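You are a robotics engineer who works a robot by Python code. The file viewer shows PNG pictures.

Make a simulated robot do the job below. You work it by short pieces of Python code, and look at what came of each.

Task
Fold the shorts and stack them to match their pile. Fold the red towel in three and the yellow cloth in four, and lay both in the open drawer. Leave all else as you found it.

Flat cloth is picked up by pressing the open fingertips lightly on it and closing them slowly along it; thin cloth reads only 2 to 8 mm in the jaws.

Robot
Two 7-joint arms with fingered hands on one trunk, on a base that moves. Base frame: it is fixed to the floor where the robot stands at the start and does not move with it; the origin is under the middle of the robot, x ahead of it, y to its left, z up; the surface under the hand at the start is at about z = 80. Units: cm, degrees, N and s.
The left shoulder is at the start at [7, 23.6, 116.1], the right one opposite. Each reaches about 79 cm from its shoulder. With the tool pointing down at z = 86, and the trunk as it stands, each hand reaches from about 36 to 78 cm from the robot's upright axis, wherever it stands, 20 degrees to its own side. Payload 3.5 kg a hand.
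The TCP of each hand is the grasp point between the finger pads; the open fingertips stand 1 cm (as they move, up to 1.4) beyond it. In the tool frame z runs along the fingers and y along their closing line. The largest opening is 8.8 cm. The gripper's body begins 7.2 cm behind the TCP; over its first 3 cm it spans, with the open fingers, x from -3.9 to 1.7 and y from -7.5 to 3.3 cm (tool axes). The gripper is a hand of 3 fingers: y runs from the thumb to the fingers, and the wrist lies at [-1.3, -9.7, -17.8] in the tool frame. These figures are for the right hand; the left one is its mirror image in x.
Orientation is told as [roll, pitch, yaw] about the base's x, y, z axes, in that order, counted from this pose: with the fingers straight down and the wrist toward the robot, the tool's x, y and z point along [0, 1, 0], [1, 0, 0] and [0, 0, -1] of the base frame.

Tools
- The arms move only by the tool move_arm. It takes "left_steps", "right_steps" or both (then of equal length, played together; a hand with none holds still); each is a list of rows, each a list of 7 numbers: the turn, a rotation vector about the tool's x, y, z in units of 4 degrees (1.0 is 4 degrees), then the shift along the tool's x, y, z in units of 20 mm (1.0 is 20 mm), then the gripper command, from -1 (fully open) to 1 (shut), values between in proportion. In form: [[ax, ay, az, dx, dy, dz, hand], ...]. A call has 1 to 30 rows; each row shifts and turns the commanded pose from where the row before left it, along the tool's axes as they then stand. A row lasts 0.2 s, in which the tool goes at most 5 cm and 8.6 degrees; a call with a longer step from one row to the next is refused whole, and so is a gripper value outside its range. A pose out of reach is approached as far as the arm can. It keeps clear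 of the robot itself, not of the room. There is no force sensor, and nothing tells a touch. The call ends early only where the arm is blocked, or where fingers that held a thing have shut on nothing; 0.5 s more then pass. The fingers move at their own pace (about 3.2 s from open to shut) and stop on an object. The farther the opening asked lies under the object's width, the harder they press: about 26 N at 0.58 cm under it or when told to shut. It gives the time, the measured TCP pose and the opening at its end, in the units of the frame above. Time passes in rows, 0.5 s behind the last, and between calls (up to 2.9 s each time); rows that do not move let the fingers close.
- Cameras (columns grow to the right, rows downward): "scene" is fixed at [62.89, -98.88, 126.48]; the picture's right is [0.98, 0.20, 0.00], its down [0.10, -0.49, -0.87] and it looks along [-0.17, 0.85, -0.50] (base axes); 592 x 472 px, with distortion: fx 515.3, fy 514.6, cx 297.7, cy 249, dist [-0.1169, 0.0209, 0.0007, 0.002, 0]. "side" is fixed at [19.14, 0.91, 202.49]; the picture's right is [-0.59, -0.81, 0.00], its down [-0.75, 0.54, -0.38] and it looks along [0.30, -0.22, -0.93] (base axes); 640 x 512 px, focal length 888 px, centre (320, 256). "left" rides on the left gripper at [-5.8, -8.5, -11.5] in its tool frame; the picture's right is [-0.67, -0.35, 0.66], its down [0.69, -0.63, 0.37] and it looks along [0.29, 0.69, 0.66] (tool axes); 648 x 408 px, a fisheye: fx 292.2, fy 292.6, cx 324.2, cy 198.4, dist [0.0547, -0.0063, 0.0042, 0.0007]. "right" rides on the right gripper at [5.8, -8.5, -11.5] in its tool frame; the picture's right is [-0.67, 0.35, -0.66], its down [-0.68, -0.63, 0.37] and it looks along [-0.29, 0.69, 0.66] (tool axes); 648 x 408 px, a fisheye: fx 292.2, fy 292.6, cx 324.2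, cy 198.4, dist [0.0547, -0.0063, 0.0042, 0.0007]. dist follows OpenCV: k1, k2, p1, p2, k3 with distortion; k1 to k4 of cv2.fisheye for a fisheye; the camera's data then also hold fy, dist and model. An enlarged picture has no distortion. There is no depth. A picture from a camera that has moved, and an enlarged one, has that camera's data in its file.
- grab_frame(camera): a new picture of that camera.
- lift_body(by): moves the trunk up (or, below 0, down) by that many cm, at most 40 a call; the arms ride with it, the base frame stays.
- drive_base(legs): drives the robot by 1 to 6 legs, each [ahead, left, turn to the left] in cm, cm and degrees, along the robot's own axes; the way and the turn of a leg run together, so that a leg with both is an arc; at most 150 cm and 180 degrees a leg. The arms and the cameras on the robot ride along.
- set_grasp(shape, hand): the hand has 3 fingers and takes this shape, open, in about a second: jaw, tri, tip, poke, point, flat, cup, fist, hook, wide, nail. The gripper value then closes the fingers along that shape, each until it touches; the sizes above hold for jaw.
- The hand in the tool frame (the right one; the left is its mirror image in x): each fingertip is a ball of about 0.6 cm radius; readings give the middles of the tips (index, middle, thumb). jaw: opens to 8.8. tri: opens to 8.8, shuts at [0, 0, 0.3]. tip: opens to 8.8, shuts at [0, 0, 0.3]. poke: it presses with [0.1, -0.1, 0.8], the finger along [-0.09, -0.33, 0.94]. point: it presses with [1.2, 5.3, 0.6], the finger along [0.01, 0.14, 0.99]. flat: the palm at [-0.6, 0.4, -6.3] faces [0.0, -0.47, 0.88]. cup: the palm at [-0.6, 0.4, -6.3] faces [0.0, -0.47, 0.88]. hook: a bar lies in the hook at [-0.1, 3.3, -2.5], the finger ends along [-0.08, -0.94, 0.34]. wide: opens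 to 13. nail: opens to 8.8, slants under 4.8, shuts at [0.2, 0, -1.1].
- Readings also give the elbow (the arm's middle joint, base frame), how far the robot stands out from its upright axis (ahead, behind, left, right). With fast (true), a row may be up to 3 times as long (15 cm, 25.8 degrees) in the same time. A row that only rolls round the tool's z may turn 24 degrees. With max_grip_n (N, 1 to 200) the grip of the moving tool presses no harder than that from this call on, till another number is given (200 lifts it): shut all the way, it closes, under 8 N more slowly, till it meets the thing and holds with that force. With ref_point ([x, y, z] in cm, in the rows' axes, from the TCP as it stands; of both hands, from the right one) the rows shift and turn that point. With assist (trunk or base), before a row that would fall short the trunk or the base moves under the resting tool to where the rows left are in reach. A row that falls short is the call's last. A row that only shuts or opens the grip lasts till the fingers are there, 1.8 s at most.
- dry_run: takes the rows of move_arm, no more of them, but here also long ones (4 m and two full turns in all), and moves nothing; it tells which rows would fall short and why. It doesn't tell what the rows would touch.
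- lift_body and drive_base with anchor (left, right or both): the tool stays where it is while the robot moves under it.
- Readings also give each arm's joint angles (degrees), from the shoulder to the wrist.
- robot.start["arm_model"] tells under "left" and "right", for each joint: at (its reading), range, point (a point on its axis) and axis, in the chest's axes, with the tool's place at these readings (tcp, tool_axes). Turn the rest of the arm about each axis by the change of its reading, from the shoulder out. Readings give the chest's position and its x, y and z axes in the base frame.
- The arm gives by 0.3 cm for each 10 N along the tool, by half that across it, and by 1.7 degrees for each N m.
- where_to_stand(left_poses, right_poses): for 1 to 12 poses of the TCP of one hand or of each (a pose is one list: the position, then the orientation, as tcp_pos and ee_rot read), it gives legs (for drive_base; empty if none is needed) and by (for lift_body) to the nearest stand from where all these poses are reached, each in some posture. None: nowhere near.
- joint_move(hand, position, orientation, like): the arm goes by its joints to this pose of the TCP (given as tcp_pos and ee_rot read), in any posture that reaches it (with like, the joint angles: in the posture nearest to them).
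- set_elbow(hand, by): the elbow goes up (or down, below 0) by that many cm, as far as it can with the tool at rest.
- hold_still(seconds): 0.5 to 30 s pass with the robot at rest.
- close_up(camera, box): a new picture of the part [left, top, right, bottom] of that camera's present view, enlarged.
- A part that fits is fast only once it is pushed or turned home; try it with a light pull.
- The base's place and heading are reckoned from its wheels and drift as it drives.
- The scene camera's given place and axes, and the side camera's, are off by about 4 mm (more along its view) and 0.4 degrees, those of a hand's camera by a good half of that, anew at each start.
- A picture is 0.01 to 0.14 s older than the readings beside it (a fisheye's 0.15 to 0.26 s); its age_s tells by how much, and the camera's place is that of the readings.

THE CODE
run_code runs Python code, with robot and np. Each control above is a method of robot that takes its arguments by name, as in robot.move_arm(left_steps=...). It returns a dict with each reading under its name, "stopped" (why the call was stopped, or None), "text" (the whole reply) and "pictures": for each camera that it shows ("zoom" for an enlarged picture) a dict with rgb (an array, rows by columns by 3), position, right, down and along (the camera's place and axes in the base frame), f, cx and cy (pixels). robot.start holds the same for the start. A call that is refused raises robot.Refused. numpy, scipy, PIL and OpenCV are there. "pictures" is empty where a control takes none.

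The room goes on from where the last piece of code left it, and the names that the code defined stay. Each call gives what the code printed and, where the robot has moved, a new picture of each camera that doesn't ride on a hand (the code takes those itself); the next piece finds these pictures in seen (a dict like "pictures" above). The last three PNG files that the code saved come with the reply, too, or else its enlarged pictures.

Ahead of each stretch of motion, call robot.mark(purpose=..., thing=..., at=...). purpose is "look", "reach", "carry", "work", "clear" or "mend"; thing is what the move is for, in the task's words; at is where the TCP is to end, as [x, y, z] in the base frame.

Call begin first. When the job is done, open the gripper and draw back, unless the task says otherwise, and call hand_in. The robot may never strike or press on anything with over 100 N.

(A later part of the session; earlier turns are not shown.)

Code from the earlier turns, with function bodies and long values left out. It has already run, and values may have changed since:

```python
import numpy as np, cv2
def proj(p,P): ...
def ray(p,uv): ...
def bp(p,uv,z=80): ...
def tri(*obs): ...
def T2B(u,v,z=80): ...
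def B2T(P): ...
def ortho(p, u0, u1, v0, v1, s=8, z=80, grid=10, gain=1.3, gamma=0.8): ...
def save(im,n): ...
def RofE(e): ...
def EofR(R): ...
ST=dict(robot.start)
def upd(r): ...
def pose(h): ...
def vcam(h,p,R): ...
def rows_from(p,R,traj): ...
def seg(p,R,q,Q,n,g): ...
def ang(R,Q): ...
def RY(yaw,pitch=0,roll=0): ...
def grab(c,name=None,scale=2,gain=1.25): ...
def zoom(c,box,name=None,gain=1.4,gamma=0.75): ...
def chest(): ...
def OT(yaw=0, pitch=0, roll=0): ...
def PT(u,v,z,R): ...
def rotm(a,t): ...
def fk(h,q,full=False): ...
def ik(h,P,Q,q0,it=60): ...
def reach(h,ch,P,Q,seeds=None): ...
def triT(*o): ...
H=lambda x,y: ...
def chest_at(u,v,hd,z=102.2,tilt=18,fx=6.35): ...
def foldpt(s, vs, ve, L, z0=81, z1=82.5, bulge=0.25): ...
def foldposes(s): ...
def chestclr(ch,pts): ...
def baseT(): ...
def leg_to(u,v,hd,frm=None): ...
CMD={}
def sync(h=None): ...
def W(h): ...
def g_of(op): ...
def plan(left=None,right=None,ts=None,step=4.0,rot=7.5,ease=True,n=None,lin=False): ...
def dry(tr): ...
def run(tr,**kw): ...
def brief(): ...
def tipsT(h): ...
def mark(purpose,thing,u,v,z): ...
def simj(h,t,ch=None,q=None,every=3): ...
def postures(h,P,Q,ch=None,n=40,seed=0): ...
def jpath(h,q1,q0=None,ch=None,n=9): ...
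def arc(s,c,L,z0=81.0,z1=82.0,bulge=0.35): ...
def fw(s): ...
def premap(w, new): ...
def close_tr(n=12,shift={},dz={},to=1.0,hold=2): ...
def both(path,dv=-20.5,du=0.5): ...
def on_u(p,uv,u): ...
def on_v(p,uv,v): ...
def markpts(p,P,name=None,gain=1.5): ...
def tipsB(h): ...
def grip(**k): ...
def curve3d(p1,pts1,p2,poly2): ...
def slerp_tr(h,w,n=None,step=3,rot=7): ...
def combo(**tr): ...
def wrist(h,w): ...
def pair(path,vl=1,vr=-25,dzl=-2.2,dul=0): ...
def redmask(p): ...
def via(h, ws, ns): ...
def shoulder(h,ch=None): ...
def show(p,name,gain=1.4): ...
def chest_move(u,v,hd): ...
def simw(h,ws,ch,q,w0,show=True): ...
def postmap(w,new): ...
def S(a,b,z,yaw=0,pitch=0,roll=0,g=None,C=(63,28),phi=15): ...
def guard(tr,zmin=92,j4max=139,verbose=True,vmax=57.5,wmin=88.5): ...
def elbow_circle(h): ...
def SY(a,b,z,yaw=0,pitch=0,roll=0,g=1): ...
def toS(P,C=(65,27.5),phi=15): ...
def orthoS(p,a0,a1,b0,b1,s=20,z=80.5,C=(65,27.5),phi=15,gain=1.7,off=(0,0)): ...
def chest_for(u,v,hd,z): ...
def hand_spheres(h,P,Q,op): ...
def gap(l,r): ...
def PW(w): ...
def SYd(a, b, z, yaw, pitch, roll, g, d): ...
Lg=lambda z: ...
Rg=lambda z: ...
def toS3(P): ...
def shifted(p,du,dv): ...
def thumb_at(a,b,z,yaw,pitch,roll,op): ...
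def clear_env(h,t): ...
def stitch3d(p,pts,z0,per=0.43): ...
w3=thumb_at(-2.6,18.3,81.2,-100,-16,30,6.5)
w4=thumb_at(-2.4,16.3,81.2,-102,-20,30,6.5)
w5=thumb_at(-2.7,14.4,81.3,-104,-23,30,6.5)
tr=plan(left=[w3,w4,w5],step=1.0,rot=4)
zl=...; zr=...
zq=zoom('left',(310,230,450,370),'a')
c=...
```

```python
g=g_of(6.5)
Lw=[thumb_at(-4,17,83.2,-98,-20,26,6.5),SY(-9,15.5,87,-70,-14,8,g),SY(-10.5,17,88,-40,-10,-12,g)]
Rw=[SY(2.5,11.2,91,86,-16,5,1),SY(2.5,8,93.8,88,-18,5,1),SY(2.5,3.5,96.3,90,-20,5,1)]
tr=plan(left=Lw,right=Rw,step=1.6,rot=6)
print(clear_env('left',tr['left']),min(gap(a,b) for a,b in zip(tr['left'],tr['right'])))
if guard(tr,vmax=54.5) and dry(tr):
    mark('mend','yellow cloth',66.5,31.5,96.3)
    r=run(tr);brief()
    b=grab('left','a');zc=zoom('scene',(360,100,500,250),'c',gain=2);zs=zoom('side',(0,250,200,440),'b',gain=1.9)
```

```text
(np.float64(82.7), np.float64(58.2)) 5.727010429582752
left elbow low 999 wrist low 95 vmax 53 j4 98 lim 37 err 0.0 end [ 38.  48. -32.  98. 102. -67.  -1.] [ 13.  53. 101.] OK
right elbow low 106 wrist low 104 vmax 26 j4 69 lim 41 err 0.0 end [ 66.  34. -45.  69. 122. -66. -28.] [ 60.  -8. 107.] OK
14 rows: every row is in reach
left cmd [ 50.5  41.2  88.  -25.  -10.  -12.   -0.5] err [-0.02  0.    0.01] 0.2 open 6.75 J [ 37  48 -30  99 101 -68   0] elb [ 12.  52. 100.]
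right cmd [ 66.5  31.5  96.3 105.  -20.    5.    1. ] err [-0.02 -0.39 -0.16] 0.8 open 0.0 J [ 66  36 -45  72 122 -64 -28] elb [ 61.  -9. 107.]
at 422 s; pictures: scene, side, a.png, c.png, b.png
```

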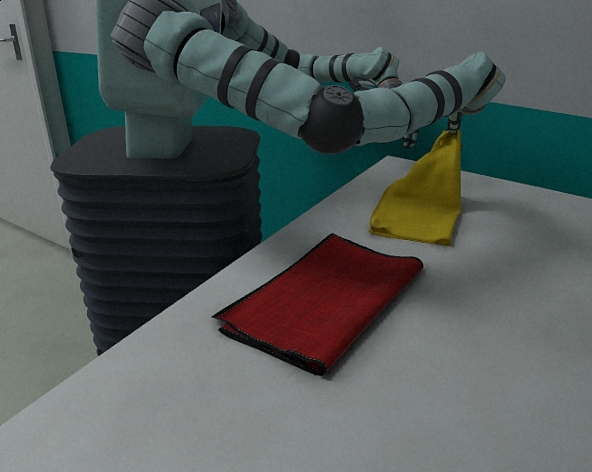

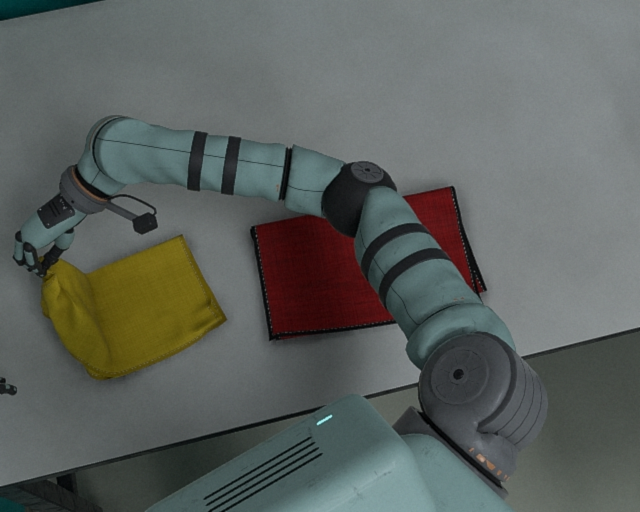

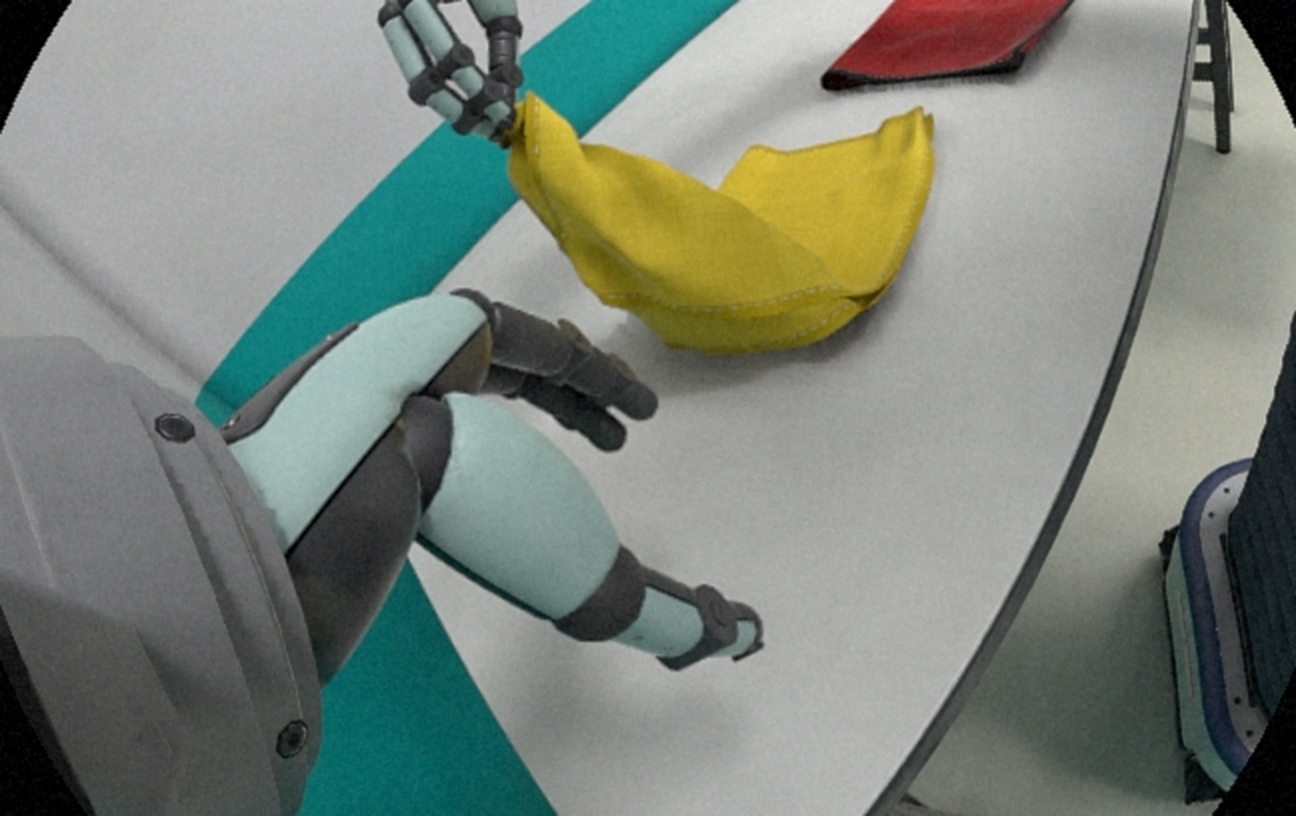

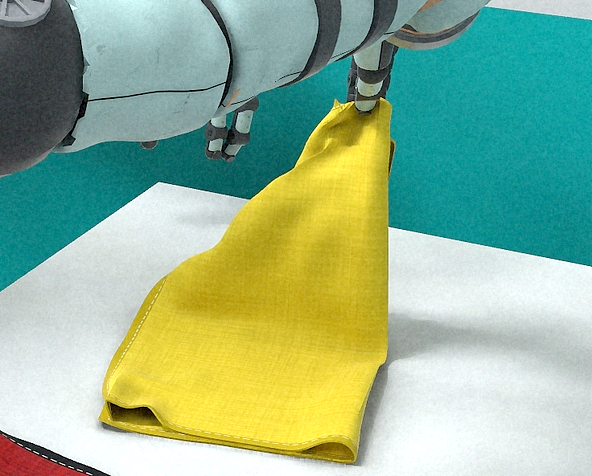

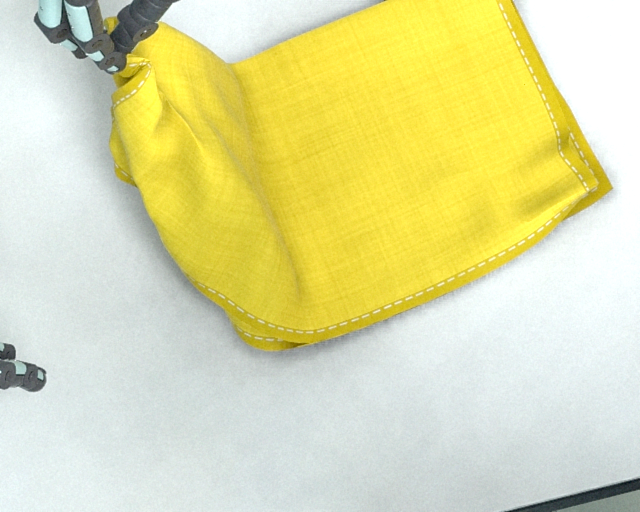

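```python
zl=zoom('left',(230,30,450,200),'a');zl2=zoom('left',(280,120,370,200),'b');zs=zoom('side',(25,260,125,390),'c',gain=1.8)
```

```text
at 422 s; pictures: a.png, b.png, c.png
```

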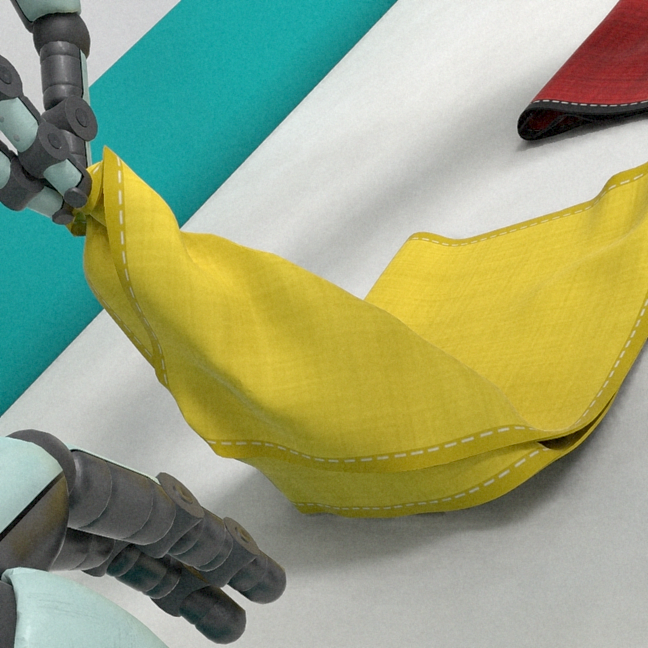

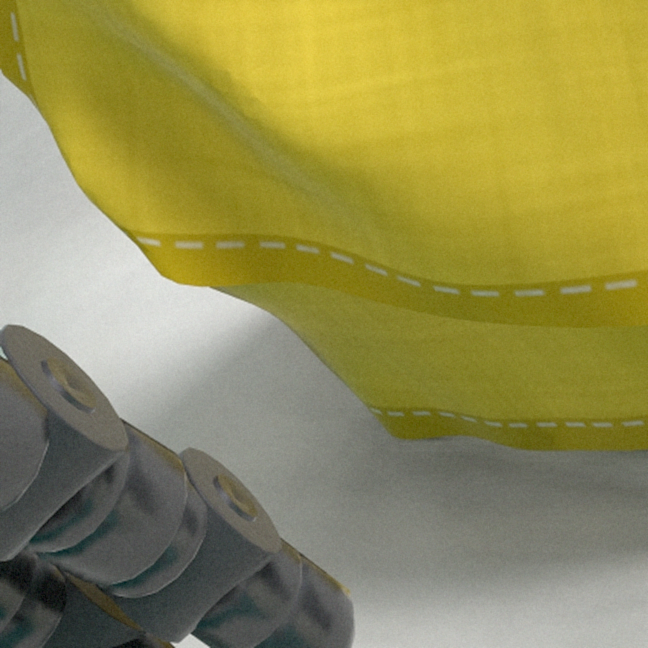

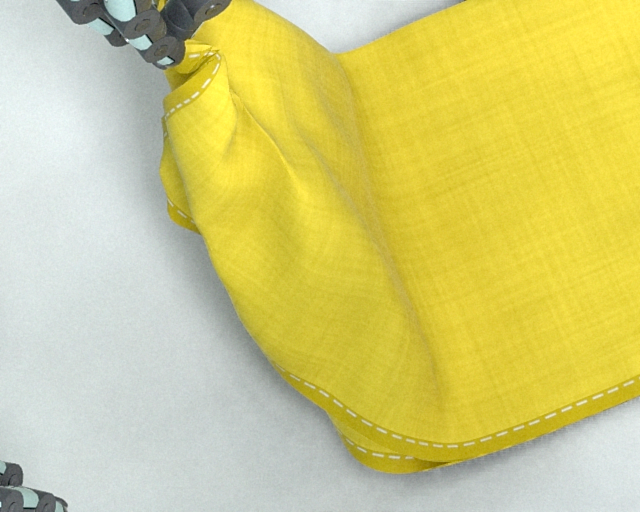

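```python
ch=chest()
q=simw('right',[(66,26,108,125,-5,0),(65,22,123,150,12,0),(65,22,123,180,20,0),(65,22,123,205,25,0),(64,20,120,100,0,10),(58,17,116,30,-10,22)],ch,ST['right_joint angles'],W('right')[:6])
q=simw('left',[(52,38,98,0,-5,-40),(54,35,107,35,0,-75),(60,27,107,45,0,-80),(56,28,116,28,-15,-22)],ch,ST['left_joint angles'],W('left')[:6])
```

```text
r [ 66  26 108 125  -5   0] q [ 84  42 -49  70 141 -96 -21] elb [ 62  -8 117] vmax -8 zl 109 j4 71 e 0.0
r [ 65  22 123 150  12   0] q [ 101   35  -37   55  162 -150   -3] elb [ 60  -4 127] vmax -3 zl 119 j4 68 e 3.2
r [ 65  22 123 180  20   0] q [ 105   37  -47   57  162 -150  -33] elb [ 60  -4 129] vmax -4 zl 128 j4 57 e 6.6
r [ 65  22 123 205  25   0] q [ 107   41  -53   65  162 -150  -55] elb [ 59  -5 131] vmax -4 zl 130 j4 65 e 7.0
r [ 64  20 120 100   0  10] q [  85   46  -29   81  142 -119   31] elb [ 63 -10 119] vmax -5 zl 119 j4 81 e 7.4
r [ 58  17 116  30 -10  22] q [  78   67  -37  135   97 -102  121] elb [ 62 -21 120] vmax -11 zl 117 j4 135 e 0.0
l [ 52  38  98   0  -5 -40] q [ 44  52 -29 104 108 -64  38] elb [ 14  54 103] vmax 54 zl 999 j4 104 e 0.0
l [ 54  35 107  35   0 -75] q [ 32  45 -20 123  64 -47 100] elb [11 51 98] vmax 54 zl 999 j4 123 e 0.0
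l [ 60  27 107  45   0 -80] q [ 34  18 -27 121  31 -60 117] elb [19 41 92] vmax 49 zl 999 j4 124 e 0.0
l [ 56  28 116  28 -15 -22] q [  77   35  -35  122   84 -121  122] elb [ 29  50 113] vmax 50 zl 999 j4 124 e 0.0
at 422 s; pictures: none, as the robot has not moved
```

```python
for p_,r_ in [(0,-35),(10,-45),(20,-30),(-10,-50)]:
    print(p_,r_)
    q=simw('right',[(66,26,106,125,p_/2-10,r_/2),(65,22,118,150,p_,r_),(65,22,118,180,p_,r_),(65,22,118,205,p_,r_)],ch,ST['right_joint angles'],W('right')[:6])
```

```text
0 -35
r [ 66  26 106 125 -10 -18] q [ 73  49 -44  90 122 -74 -30] elb [ 63 -13 113] vmax -9 zl 109 j4 90 e 0.0
r [ 65  22 118 150   0 -35] q [ 81  55 -36  92 139 -92 -48] elb [ 63 -15 119] vmax -14 zl 114 j4 92 e 0.0
r [ 65  22 118 180   0 -35] q [  81   37  -20   71  162 -137  -50] elb [ 62  -7 116] vmax -7 zl 116 j4 88 e 0.5
r [ 65  22 118 205   0 -35] q [  83   40  -33   63  162 -131  -78] elb [ 62  -5 115] vmax -5 zl 114 j4 68 e 9.2
10 -45
r [ 66  26 106 125  -5 -22] q [ 74  50 -46  94 115 -72 -28] elb [ 63 -13 114] vmax -9 zl 109 j4 94 e 0.0
r [ 65  22 118 150  10 -45] q [ 79  58 -36 101 128 -85 -53] elb [ 63 -16 119] vmax -14 zl 115 j4 101 e 0.0
r [ 65  22 118 180  10 -45] q [  82   51  -35   82  156 -109  -79] elb [ 63 -13 118] vmax -13 zl 118 j4 98 e 0.0
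r [ 65  22 118 205  10 -45] q [  81   41  -28   68  162 -130  -87] elb [ 62  -6 114] vmax -6 zl 114 j4 78 e 6.0
20 -30
r [ 66  26 106 125   0 -15] q [ 80  47 -50  87 122 -82 -24] elb [ 63 -11 116] vmax -9 zl 110 j4 87 e 0.0
r [ 65  22 118 150  20 -30] q [  93   54  -47   92  135 -103  -39] elb [ 63 -12 123] vmax -11 zl 118 j4 92 e 0.0
r [ 65  22 118 180  20 -30] q [  92   49  -44   81  153 -119  -65] elb [ 63 -10 122] vmax -10 zl 122 j4 91 e 0.0
r [ 65  22 118 205  20 -30] q [  93   47  -46   72  162 -128  -85] elb [ 62  -7 119] vmax -7 zl 119 j4 79 e 3.4
-10 -50
r [ 66  26 106 125 -15 -25] q [ 66  51 -40  96 114 -64 -34] elb [ 62 -15 111] vmax -9 zl 108 j4 96 e 0.0
r [ 65  22 118 150 -10 -50] q [ 66  56 -25 101 132 -74 -60] elb [ 62 -18 113] vmax -16 zl 112 j4 101 e 0.0
r [ 65  22 118 180 -10 -50] q [  73   40  -17   74  162 -119  -67] elb [ 62 -10 112] vmax -10 zl 112 j4 97 e 0.0
r [ 65  22 118 205 -10 -50] q [  74   25   -4   62  162 -145  -62] elb [ 61  -6 111] vmax -6 zl 111 j4 70 e 9.3
at 422 s; pictures: none, as the robot has not moved
```

```python
g=g_of(6.5)
tr=plan(right=[(66,27,106,125,-2,-12,1),(65,21,119,155,16,-28,1)],left=[(50.5,37,94,5,-6,-38,g),(52,33,102,32,0,-68,g)],step=2,rot=6)
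print(clear_env('left',tr['left']),min(gap(a,b) for a,b in zip(tr['left'],tr['right'])))
if guard(tr,vmax=54) and dry(tr):
    mark('mend','yellow cloth',65,21,119)
    r=run(tr);r=upd(robot.hold_still(seconds=1.0));brief()
    b=grab('left','a');zc=zoom('scene',(340,10,560,250),'c',gain=2);zs=zoom('side',(0,130,220,350),'b',gain=1.9)
```

```text
(np.float64(89.0), np.float64(55.8)) 11.839056651612148
left elbow low 999 wrist low 103 vmax 53 j4 125 lim 19 err 0.0 end [ 26.  40. -20. 125.  65. -54.  91.] [10. 49. 95.] OK
right elbow low 108 wrist low 111 vmax 18 j4 89 lim 21 err 0.0 end [  92.   54.  -45.   89.  143. -107.  -43.] [ 63. -12. 123.] OK
15 rows: every row is in reach
left cmd [ 52.   33.  102.   32.    0.  -68.   -0.5] err [-0.04 -0.02  0.01] 0.3 open 6.75 J [ 26  40 -19 126  65 -55  92] elb [ 9. 49. 95.]
right cmd [ 65.  21. 119. 155.  16. -28.   1.] err [-0.17 -0.83 -0.34] 0.9 open 0.0 J [  91   55  -43   92  142 -106  -42] elb [ 63. -14. 123.]
at 427 s; pictures: scene, side, a.png, c.png, b.png
```

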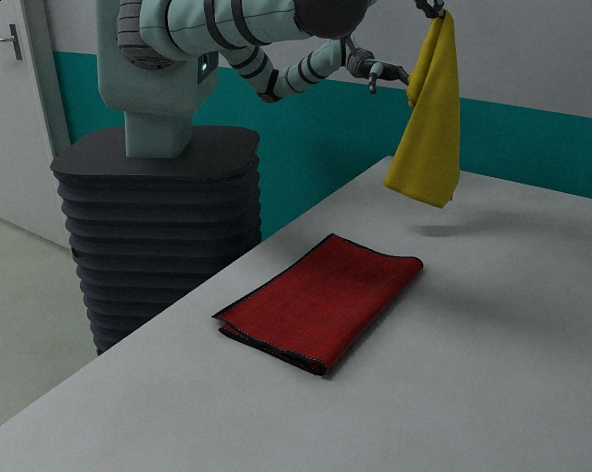

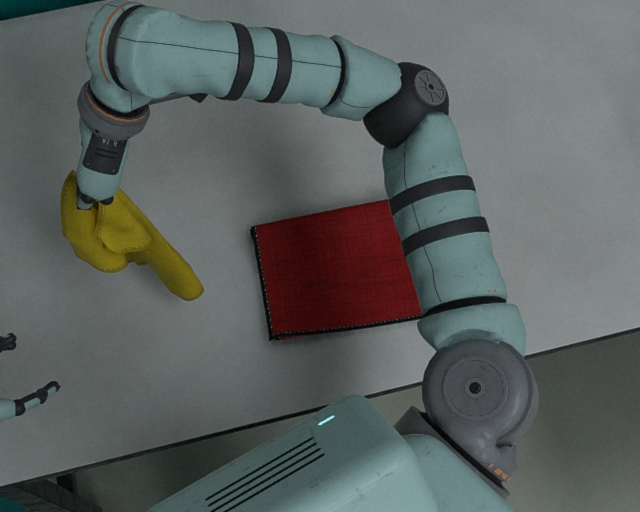

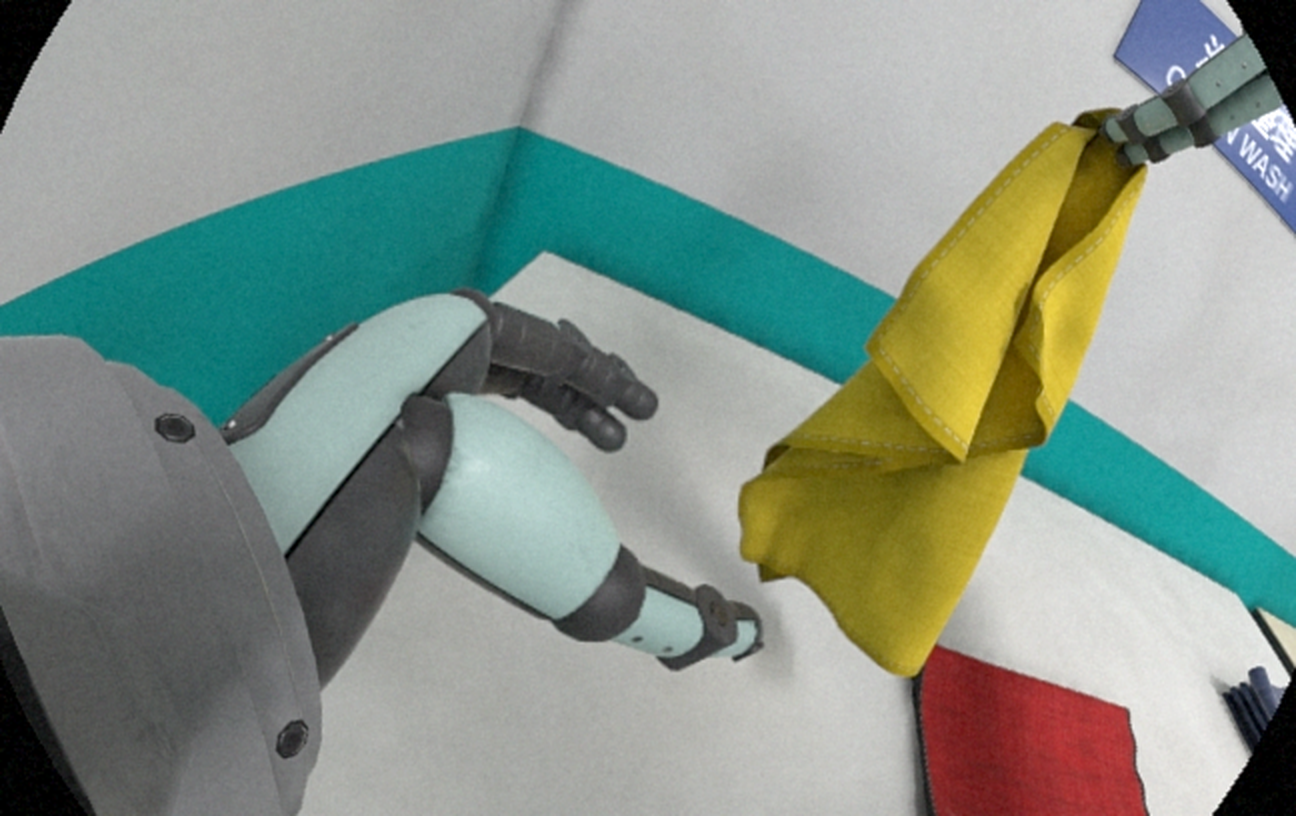

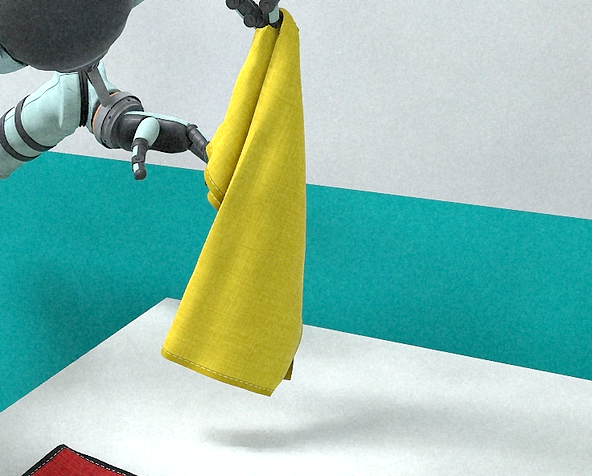

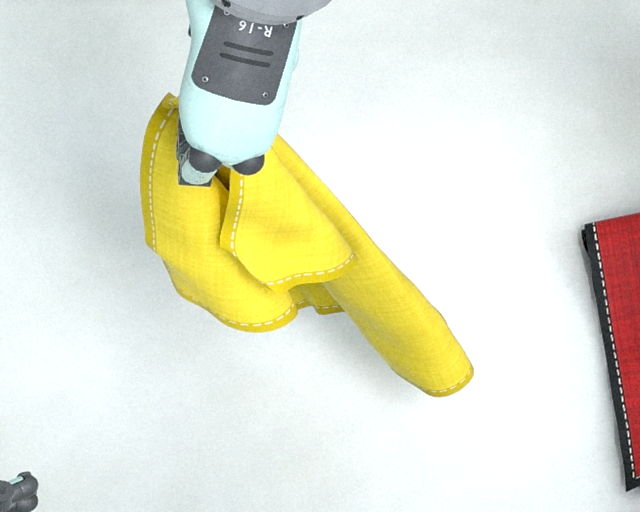

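```python
zl=zoom('left',(360,40,600,280),'a');zl2=zoom('left',(510,35,600,125),'b');zs=zoom('side',(50,160,170,290),'c',gain=1.7)
```

```text
at 429 s; pictures: a.png, b.png, c.png
```

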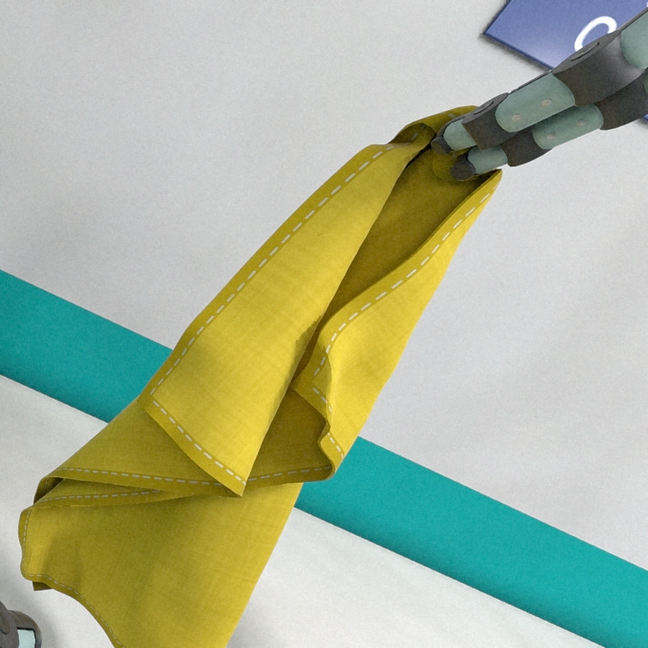

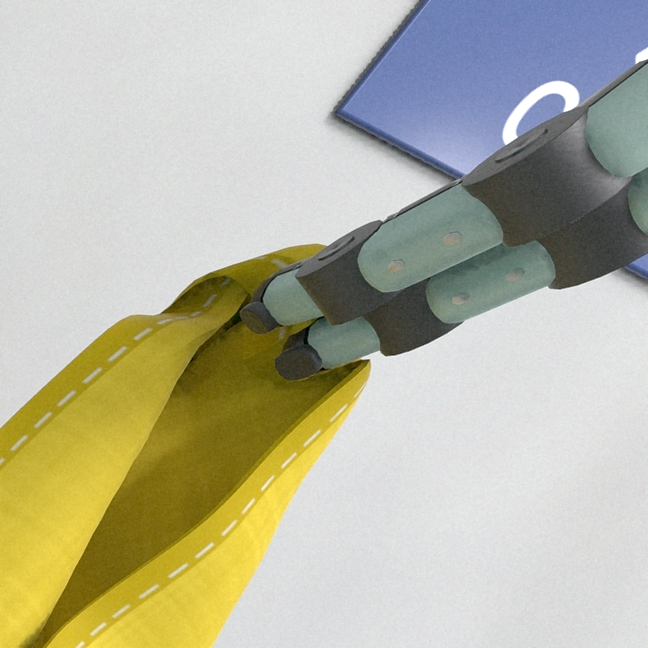

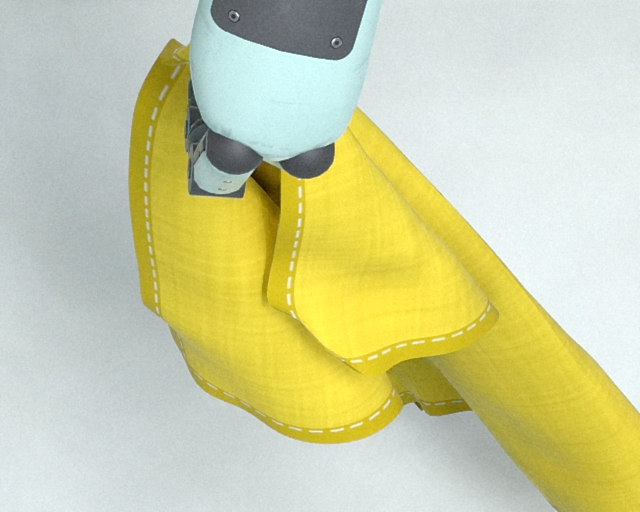

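```python
zs2=shifted(zs,0.1,0.8)
print('L',triT((zl,(142,402)),(zs2,(143,305))),'R',triT((zl,(309,383)),(zs2,(268,303))))
print('L end hem');print(curve3d(zl,[(160,375),(175,345),(215,290),(280,220),(360,152)],zs2,[(143,305),(138,260),(130,200),(130,140),(140,90),(173,40)]))
print('L long hem');print(curve3d(zl,[(155,422),(170,440),(190,460),(215,480),(243,496)],zs2,[(143,305),(165,322),(178,350),(195,385),(240,410),(280,435),(320,444),(365,438),(400,415),(400,395)]))
print('R hems');print(curve3d(zl,[(320,340),(350,300),(420,245),(325,425),(320,447),(335,478)],zs2,[(283,175),(278,230),(268,303),(295,322),(335,358),(365,374),(420,358),(465,347),(498,317)]))
```

```text
L ([65.4, 25.8, 104.0], [0.95, 0.95]) R ([62.2, 21.5, 108.8], [0.81, 0.81])
L end hem
[[ 64.8   25.7  105.6    1.21]
 [ 64.3   25.8  107.2    0.38]
 [ 64.9   25.4  109.9    0.01]
 [ 68.7   23.2  113.6    0.  ]
 [ 66.    23.3  116.7    0.  ]]
L long hem
[[ 62.5   24.9  103.8    0.02]
 [ 61.8   24.1  103.5    0.01]
 [ 61.    23.2  103.4    0.02]
 [ 60.5   21.9  103.2    0.01]
 [ 61.3   19.7  102.7    0.  ]]
R hems
[[ 61.9   21.7  110.1    0.01]
 [ 63.1   21.1  111.9    0.01]
 [ 63.4   20.3  114.6    0.01]
 [ 60.5   19.9  107.4    0.02]
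 [ 61.1   18.9  106.4    0.01]
 [ 62.5   16.   105.     0.05]]
at 429 s; pictures: none, as the robot has not moved
```

```python
zl3=zoom('left',(410,140,500,240),'a');zs3=zoom('side',(55,215,115,280),'b',gain=1.6);zs3s=shifted(zs3,0.1,0.8)
print(curve3d(zl,[(142,402),(160,375),(175,345)],zs2,[(130,200),(138,260),(143,305),(165,322),(178,350),(195,385),(240,410)]))
```

```text
[[ 63.6   25.6  104.1    0.01]
 [ 63.8   25.6  105.6    0.01]
 [ 64.1   25.7  107.1    0.01]]
at 429 s; pictures: a.png, b.png
```

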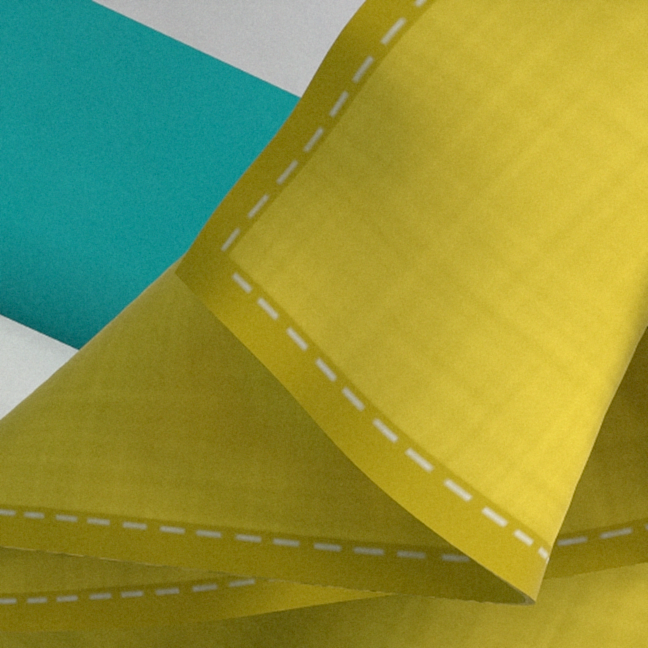

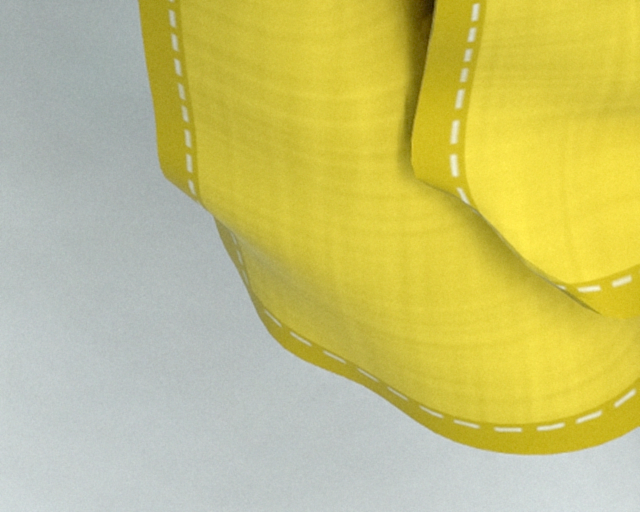

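```python
g=g_of(3.6)
tr=plan(left=[(60,33.5,104.2,0,0,-76,g_of(4.5)),(64.3,29.6,105.2,-17,0,-80,g),(62.9,24.7,105.2,-18,0,-80,g)],step=1.8,rot=6.5)
print(clear_env('left',tr['left']),min(gap(a,(*CMD['right'],1)) for a in tr['left']))
if guard(tr,vmax=54) and dry(tr):
    mark('mend','yellow cloth',62.9,24.7,105.2)
    r=run(tr);brief()
    z2=zoom('left',(260,140,440,320),'a');z3=zoom('side',(10,190,130,300),'b',gain=1.7)
```

```text
(np.float64(101.2), np.float64(56.6)) 11.407146370658706
left elbow low 999 wrist low 107 vmax 52 j4 121 lim 13 err 0.0 end [ 64.  18. -30.  57. 145. -85.  32.] [ 31.  43. 104.] OK
13 rows: every row is in reach
left cmd [ 62.9  24.7 105.2 -18.    0.  -80.    0.2] err [ 0.03 -0.01  0.  ] 0.2 open 3.51 J [ 62  17 -25  60 140 -87  36] elb [ 30.  43. 103.]
right cmd [ 65.  21. 119. 155.  16. -28.   1.] err [-0.14 -0.89 -0.34] 0.9 open 0.0 J [  91   56  -43   92  142 -106  -42] elb [ 63. -14. 123.]
at 432 s; pictures: scene, side, a.png, b.png
```

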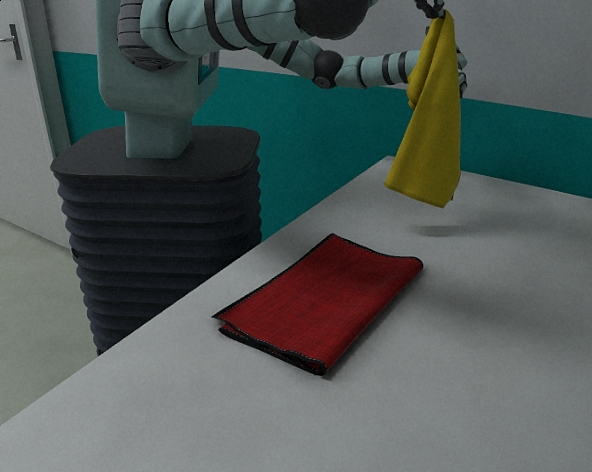

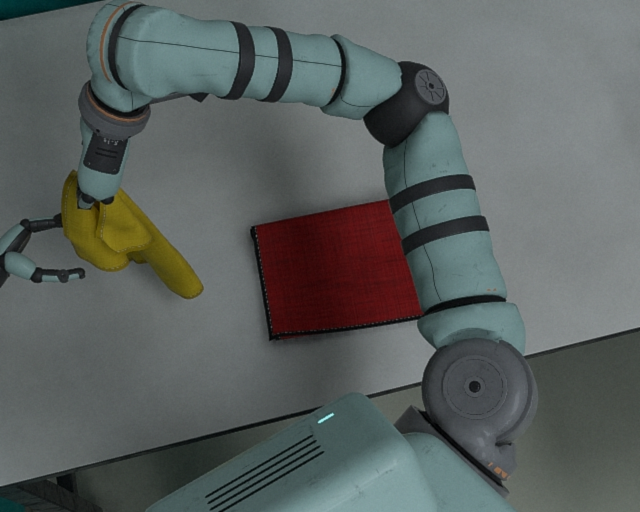

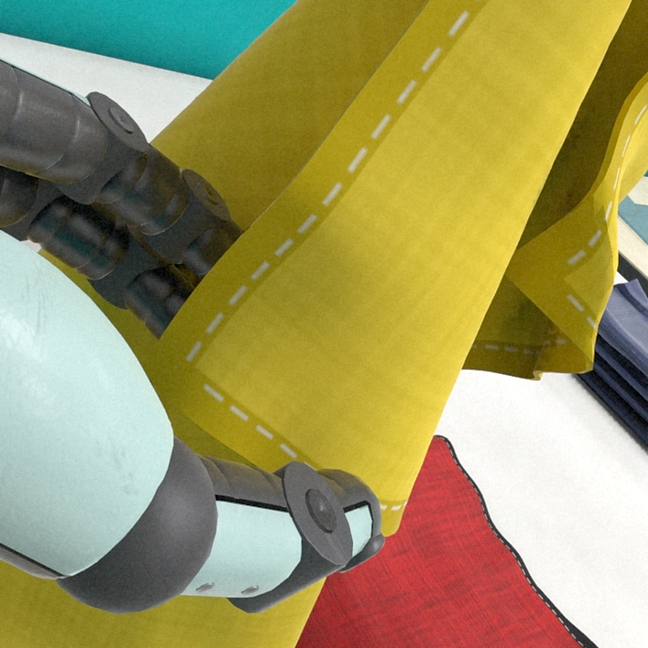

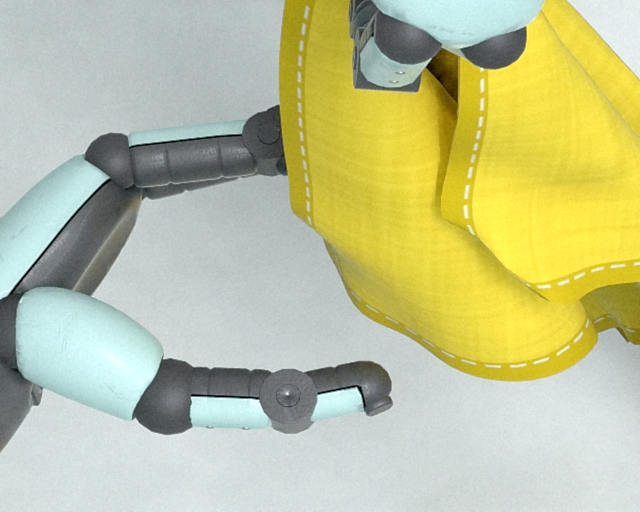

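```python
tr=plan(left=[(62.9,24.6,105.2,-18,0,-80,1)],n=7,ease=False);tr['left']+=[tr['left'][-1]]
r=run(tr);brief()
z2=zoom('left',(260,140,440,320),'a');z3=zoom('side',(10,190,130,300),'b',gain=1.7)
```

```text
left cmd [ 62.9  24.6 105.2 -18.    0.  -80.    1. ] err [0.03 0.1  0.  ] 0.2 open 0.59 J [ 62  17 -25  60 140 -87  36] elb [ 30.  43. 103.]
right cmd [ 65.  21. 119. 155.  16. -28.   1.] err [-0.14 -0.89 -0.34] 0.9 open 0.0 J [  91   56  -43   92  142 -106  -42] elb [ 63. -14. 123.]
at 436 s; pictures: scene, side, a.png, b.png
```

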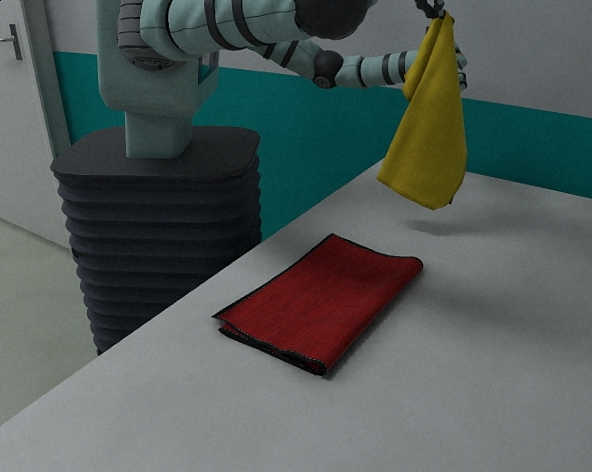

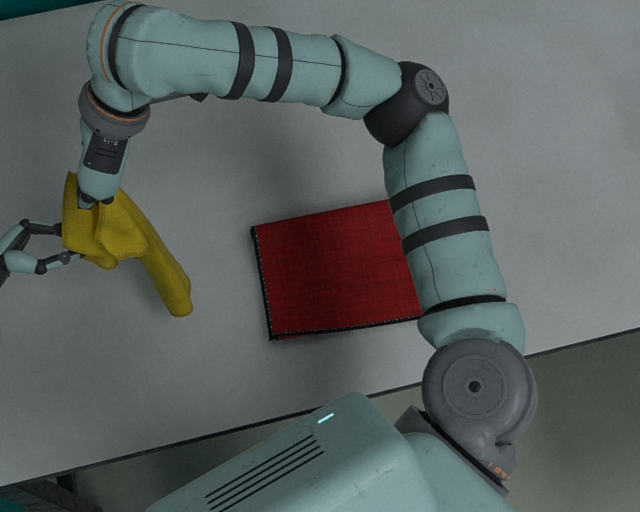

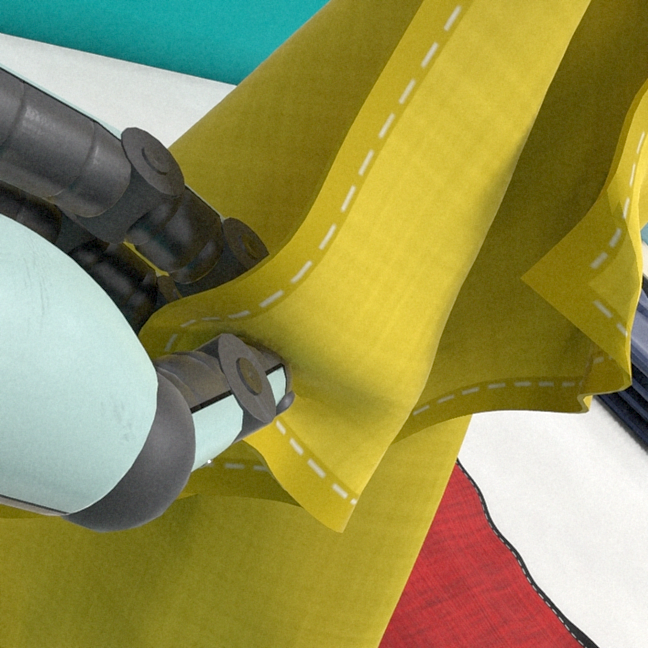

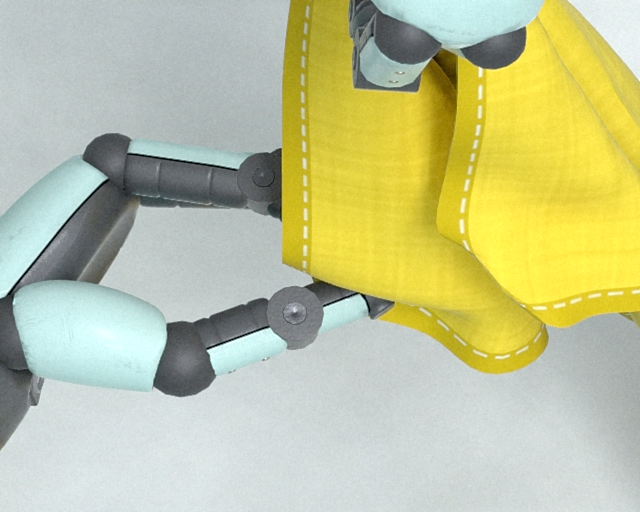

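```python
g=g_of(4.5)
L1=[(62,31,110,-5,-5,-62,1),(61,32,119,8,-15,-42,1)]
R1=[(65,19.5,118.5,145,12,-24,1),(65,18,117.5,130,6,-18,1)]
t1=plan(left=L1,right=R1,step=2.2,rot=6.5)
print([round(float(np.linalg.norm(a[0]-b[0])),1) for a,b in zip(t1['left'],t1['right'])],min(gap(a,b) for a,b in zip(t1['left'],t1['right'])))
ch=chest()
q=simw('left',L1+[(60,26,132,15,-28,-15)],ch,ST['left_joint angles'],W('left')[:6])
q=simw('right',R1+[(64,10,115,100,0,5),(63,8,107,60,0,45),(62,10,102,35,0,72)],ch,ST['right_joint angles'],W('right')[:6])
```

```text
[14.4, 14.4, 14.6, 14.7, 14.5, 14.2, 14.1, 14.1, 14.4, 14.6] 9.497302054619025
l [ 62  31 110  -5  -5 -62] q [ 62  31 -24  79 123 -76  43] elb [ 27  49 105] vmax 49 zl 999 j4 79 e 0.0
l [ 61  32 119   8 -15 -42] q [ 72  44 -29 100  97 -71  68] elb [ 25  53 112] vmax 53 zl 999 j4 100 e 0.0
l [ 60  26 132  15 -28 -15] q [105  42 -43 104  87 -98  99] elb [ 29  48 128] vmax 53 zl 999 j4 106 e 0.0
r [ 65  20 118 145  12 -24] q [  92   57  -46   91  142 -104  -33] elb [ 63 -14 124] vmax -13 zl 123 j4 91 e 0.0
r [ 65  18 118 130   6 -18] q [ 91  61 -48  94 140 -97 -19] elb [ 62 -16 123] vmax -15 zl 123 j4 94 e 0.0
r [ 64  10 115 100   0   5] q [ 84  78 -51 103 147 -88   5] elb [ 60 -25 124] vmax -18 zl 124 j4 103 e 0.0
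r [ 63   8 107  60   0  45] q [ 60  91 -53 112 153 -52  15] elb [ 56 -32 121] vmax -26 zl 121 j4 112 e 0.0
r [ 62  10 102  35   0  72] q [ 25  84 -36 121 162 -16  -2] elb [ 53 -35 113] vmax -33 zl 113 j4 121 e 0.0
at 436 s; pictures: none, as the robot has not moved
```

```python
L1=[(62,28.5,110,-3,-5,-62,1),(61.5,28,119,8,-15,-40,1)]
R1=[(65,17.5,118.5,145,12,-24,1),(65,14.2,117.5,130,6,-18,1)]
t1=plan(left=L1,right=R1,step=2.2,rot=6.5)
print([round(float(np.linalg.norm(a[0]-b[0])),1) for a,b in zip(t1['left'],t1['right'])],min(gap(a,b) for a,b in zip(t1['left'],t1['right'])))
if guard(t1,vmax=53) and dry(t1):
    mark('mend','yellow cloth',61.5,28,119)
    r=run(t1);brief()
    if not r['stopped']:
        t2={'left':via('left',[(61.5,27.5,121.5,9,-17,-37,1),(61,26,127,12,-22,-26,1),(60.5,25,132.5,15,-28,-15,1)],[5,6,8]),
            'right':via('right',[(65,14.2,117.5,126,5,-14,g_of(2.8)),(64,6,116,98,0,6,g_of(4.5)),(62,4,107,58,0,45,g_of(4.5))],[5,6,8])}
        print(min(gap(a,b) for a,b in zip(t2['left'],t2['right'])))
        if guard(t2,vmax=53) and dry(t2):
            r=run(t2);r=upd(robot.hold_still(seconds=1.5));brief()
            a=grab('right','a');zc=zoom('scene',(320,0,540,220),'c',gain=2)
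```

```text
[14.3, 14.3, 14.4, 14.4, 14.1, 13.8, 13.7, 13.8, 14.1, 14.3] 9.28645020655859
left elbow low 999 wrist low 108 vmax 52 j4 103 lim 26 err 0.0 end [ 75.  41. -33. 103.  91. -72.  76.] [ 27.  52. 113.] OK
right elbow low 123 wrist low 136 vmax 12 j4 99 lim 20 err 0.0 end [ 87.  68. -46.  99. 143. -97. -21.] [ 62. -20. 123.] OK
10 rows: every row is in reach
left cmd [ 61.5  28.  119.    8.  -15.  -40.    1. ] err [0.   0.05 0.03] 0.4 open 0.0 J [ 75  41 -32 104  90 -72  76] elb [ 27.  52. 113.]
right cmd [ 65.   14.2 117.5 130.    6.  -18.    1. ] err [-0.15 -0.73 -0.48] 1.0 open 0.0 J [ 85  70 -44 102 143 -96 -21] elb [ 61. -21. 123.]
7.200946194283616
left elbow low 999 wrist low 129 vmax 51 j4 104 lim 40 err 0.0 end [106.  40. -44. 102.  87. -99.  99.] [ 30.  47. 128.] OK
right elbow low 123 wrist low 119 vmax 6 j4 116 lim 2 err 0.0 end [ 56. 100. -54. 116. 162. -49.   6.] [ 53. -35. 124.] OK
19 rows: every row is in reach
left cmd [ 60.5  25.  132.5  15.  -28.  -15.    1. ] err [ 0.07 -0.11 -0.03] 0.1 open 0.0 J [106  41 -43 102  87 -99  99] elb [ 30.  47. 128.]
right cmd [ 62.   4. 107.  58.   0.  45.  -0.] err [-0.18 -0.63 -0.67] 0.6 open 4.37 J [ 52 102 -51 118 163 -48   3] elb [ 52. -36. 124.]
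at 449 s; pictures: scene, side, a.png, c.png
```

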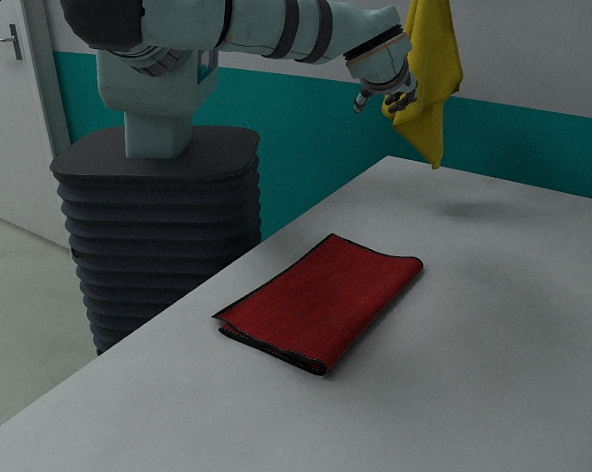

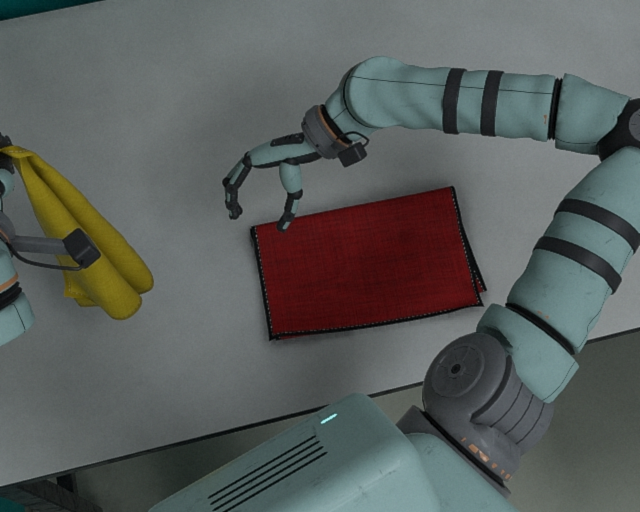

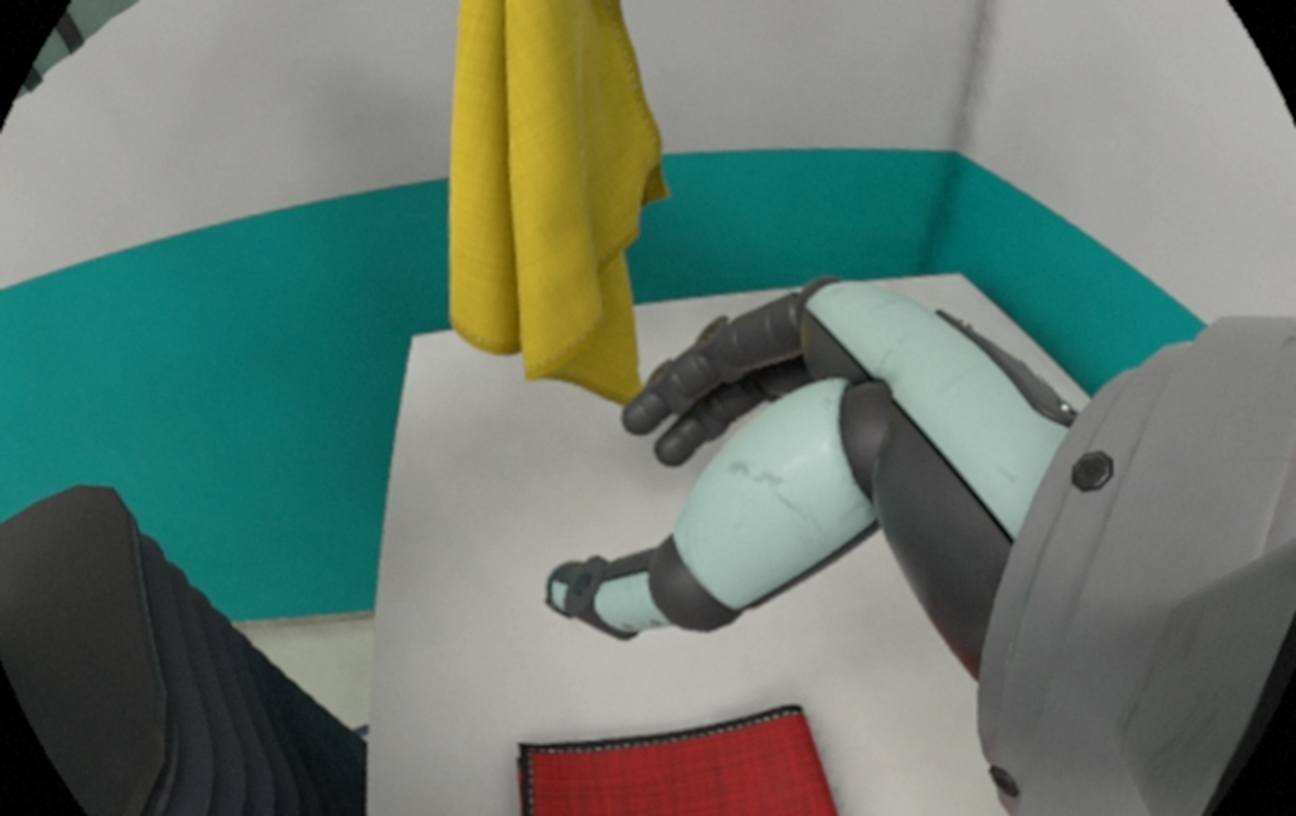

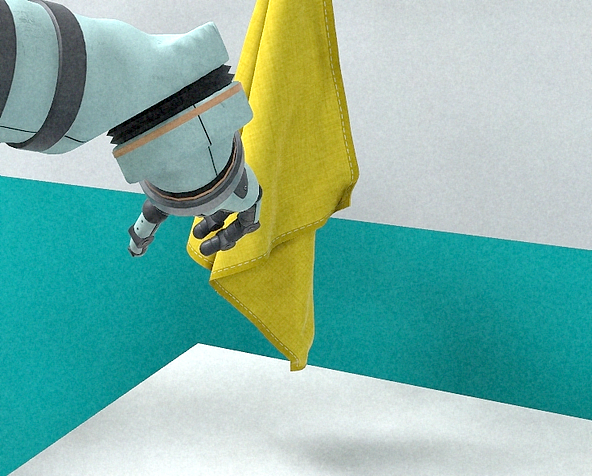

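```python
sync('right')
z1=zoom('scene',(405,50,485,125),'a',gain=2);z2=zoom('right',(260,40,370,150),'b');z3=zoom('left',(300,180,560,408),'c')
```

```text
at 452 s; pictures: a.png, b.png, c.png
```

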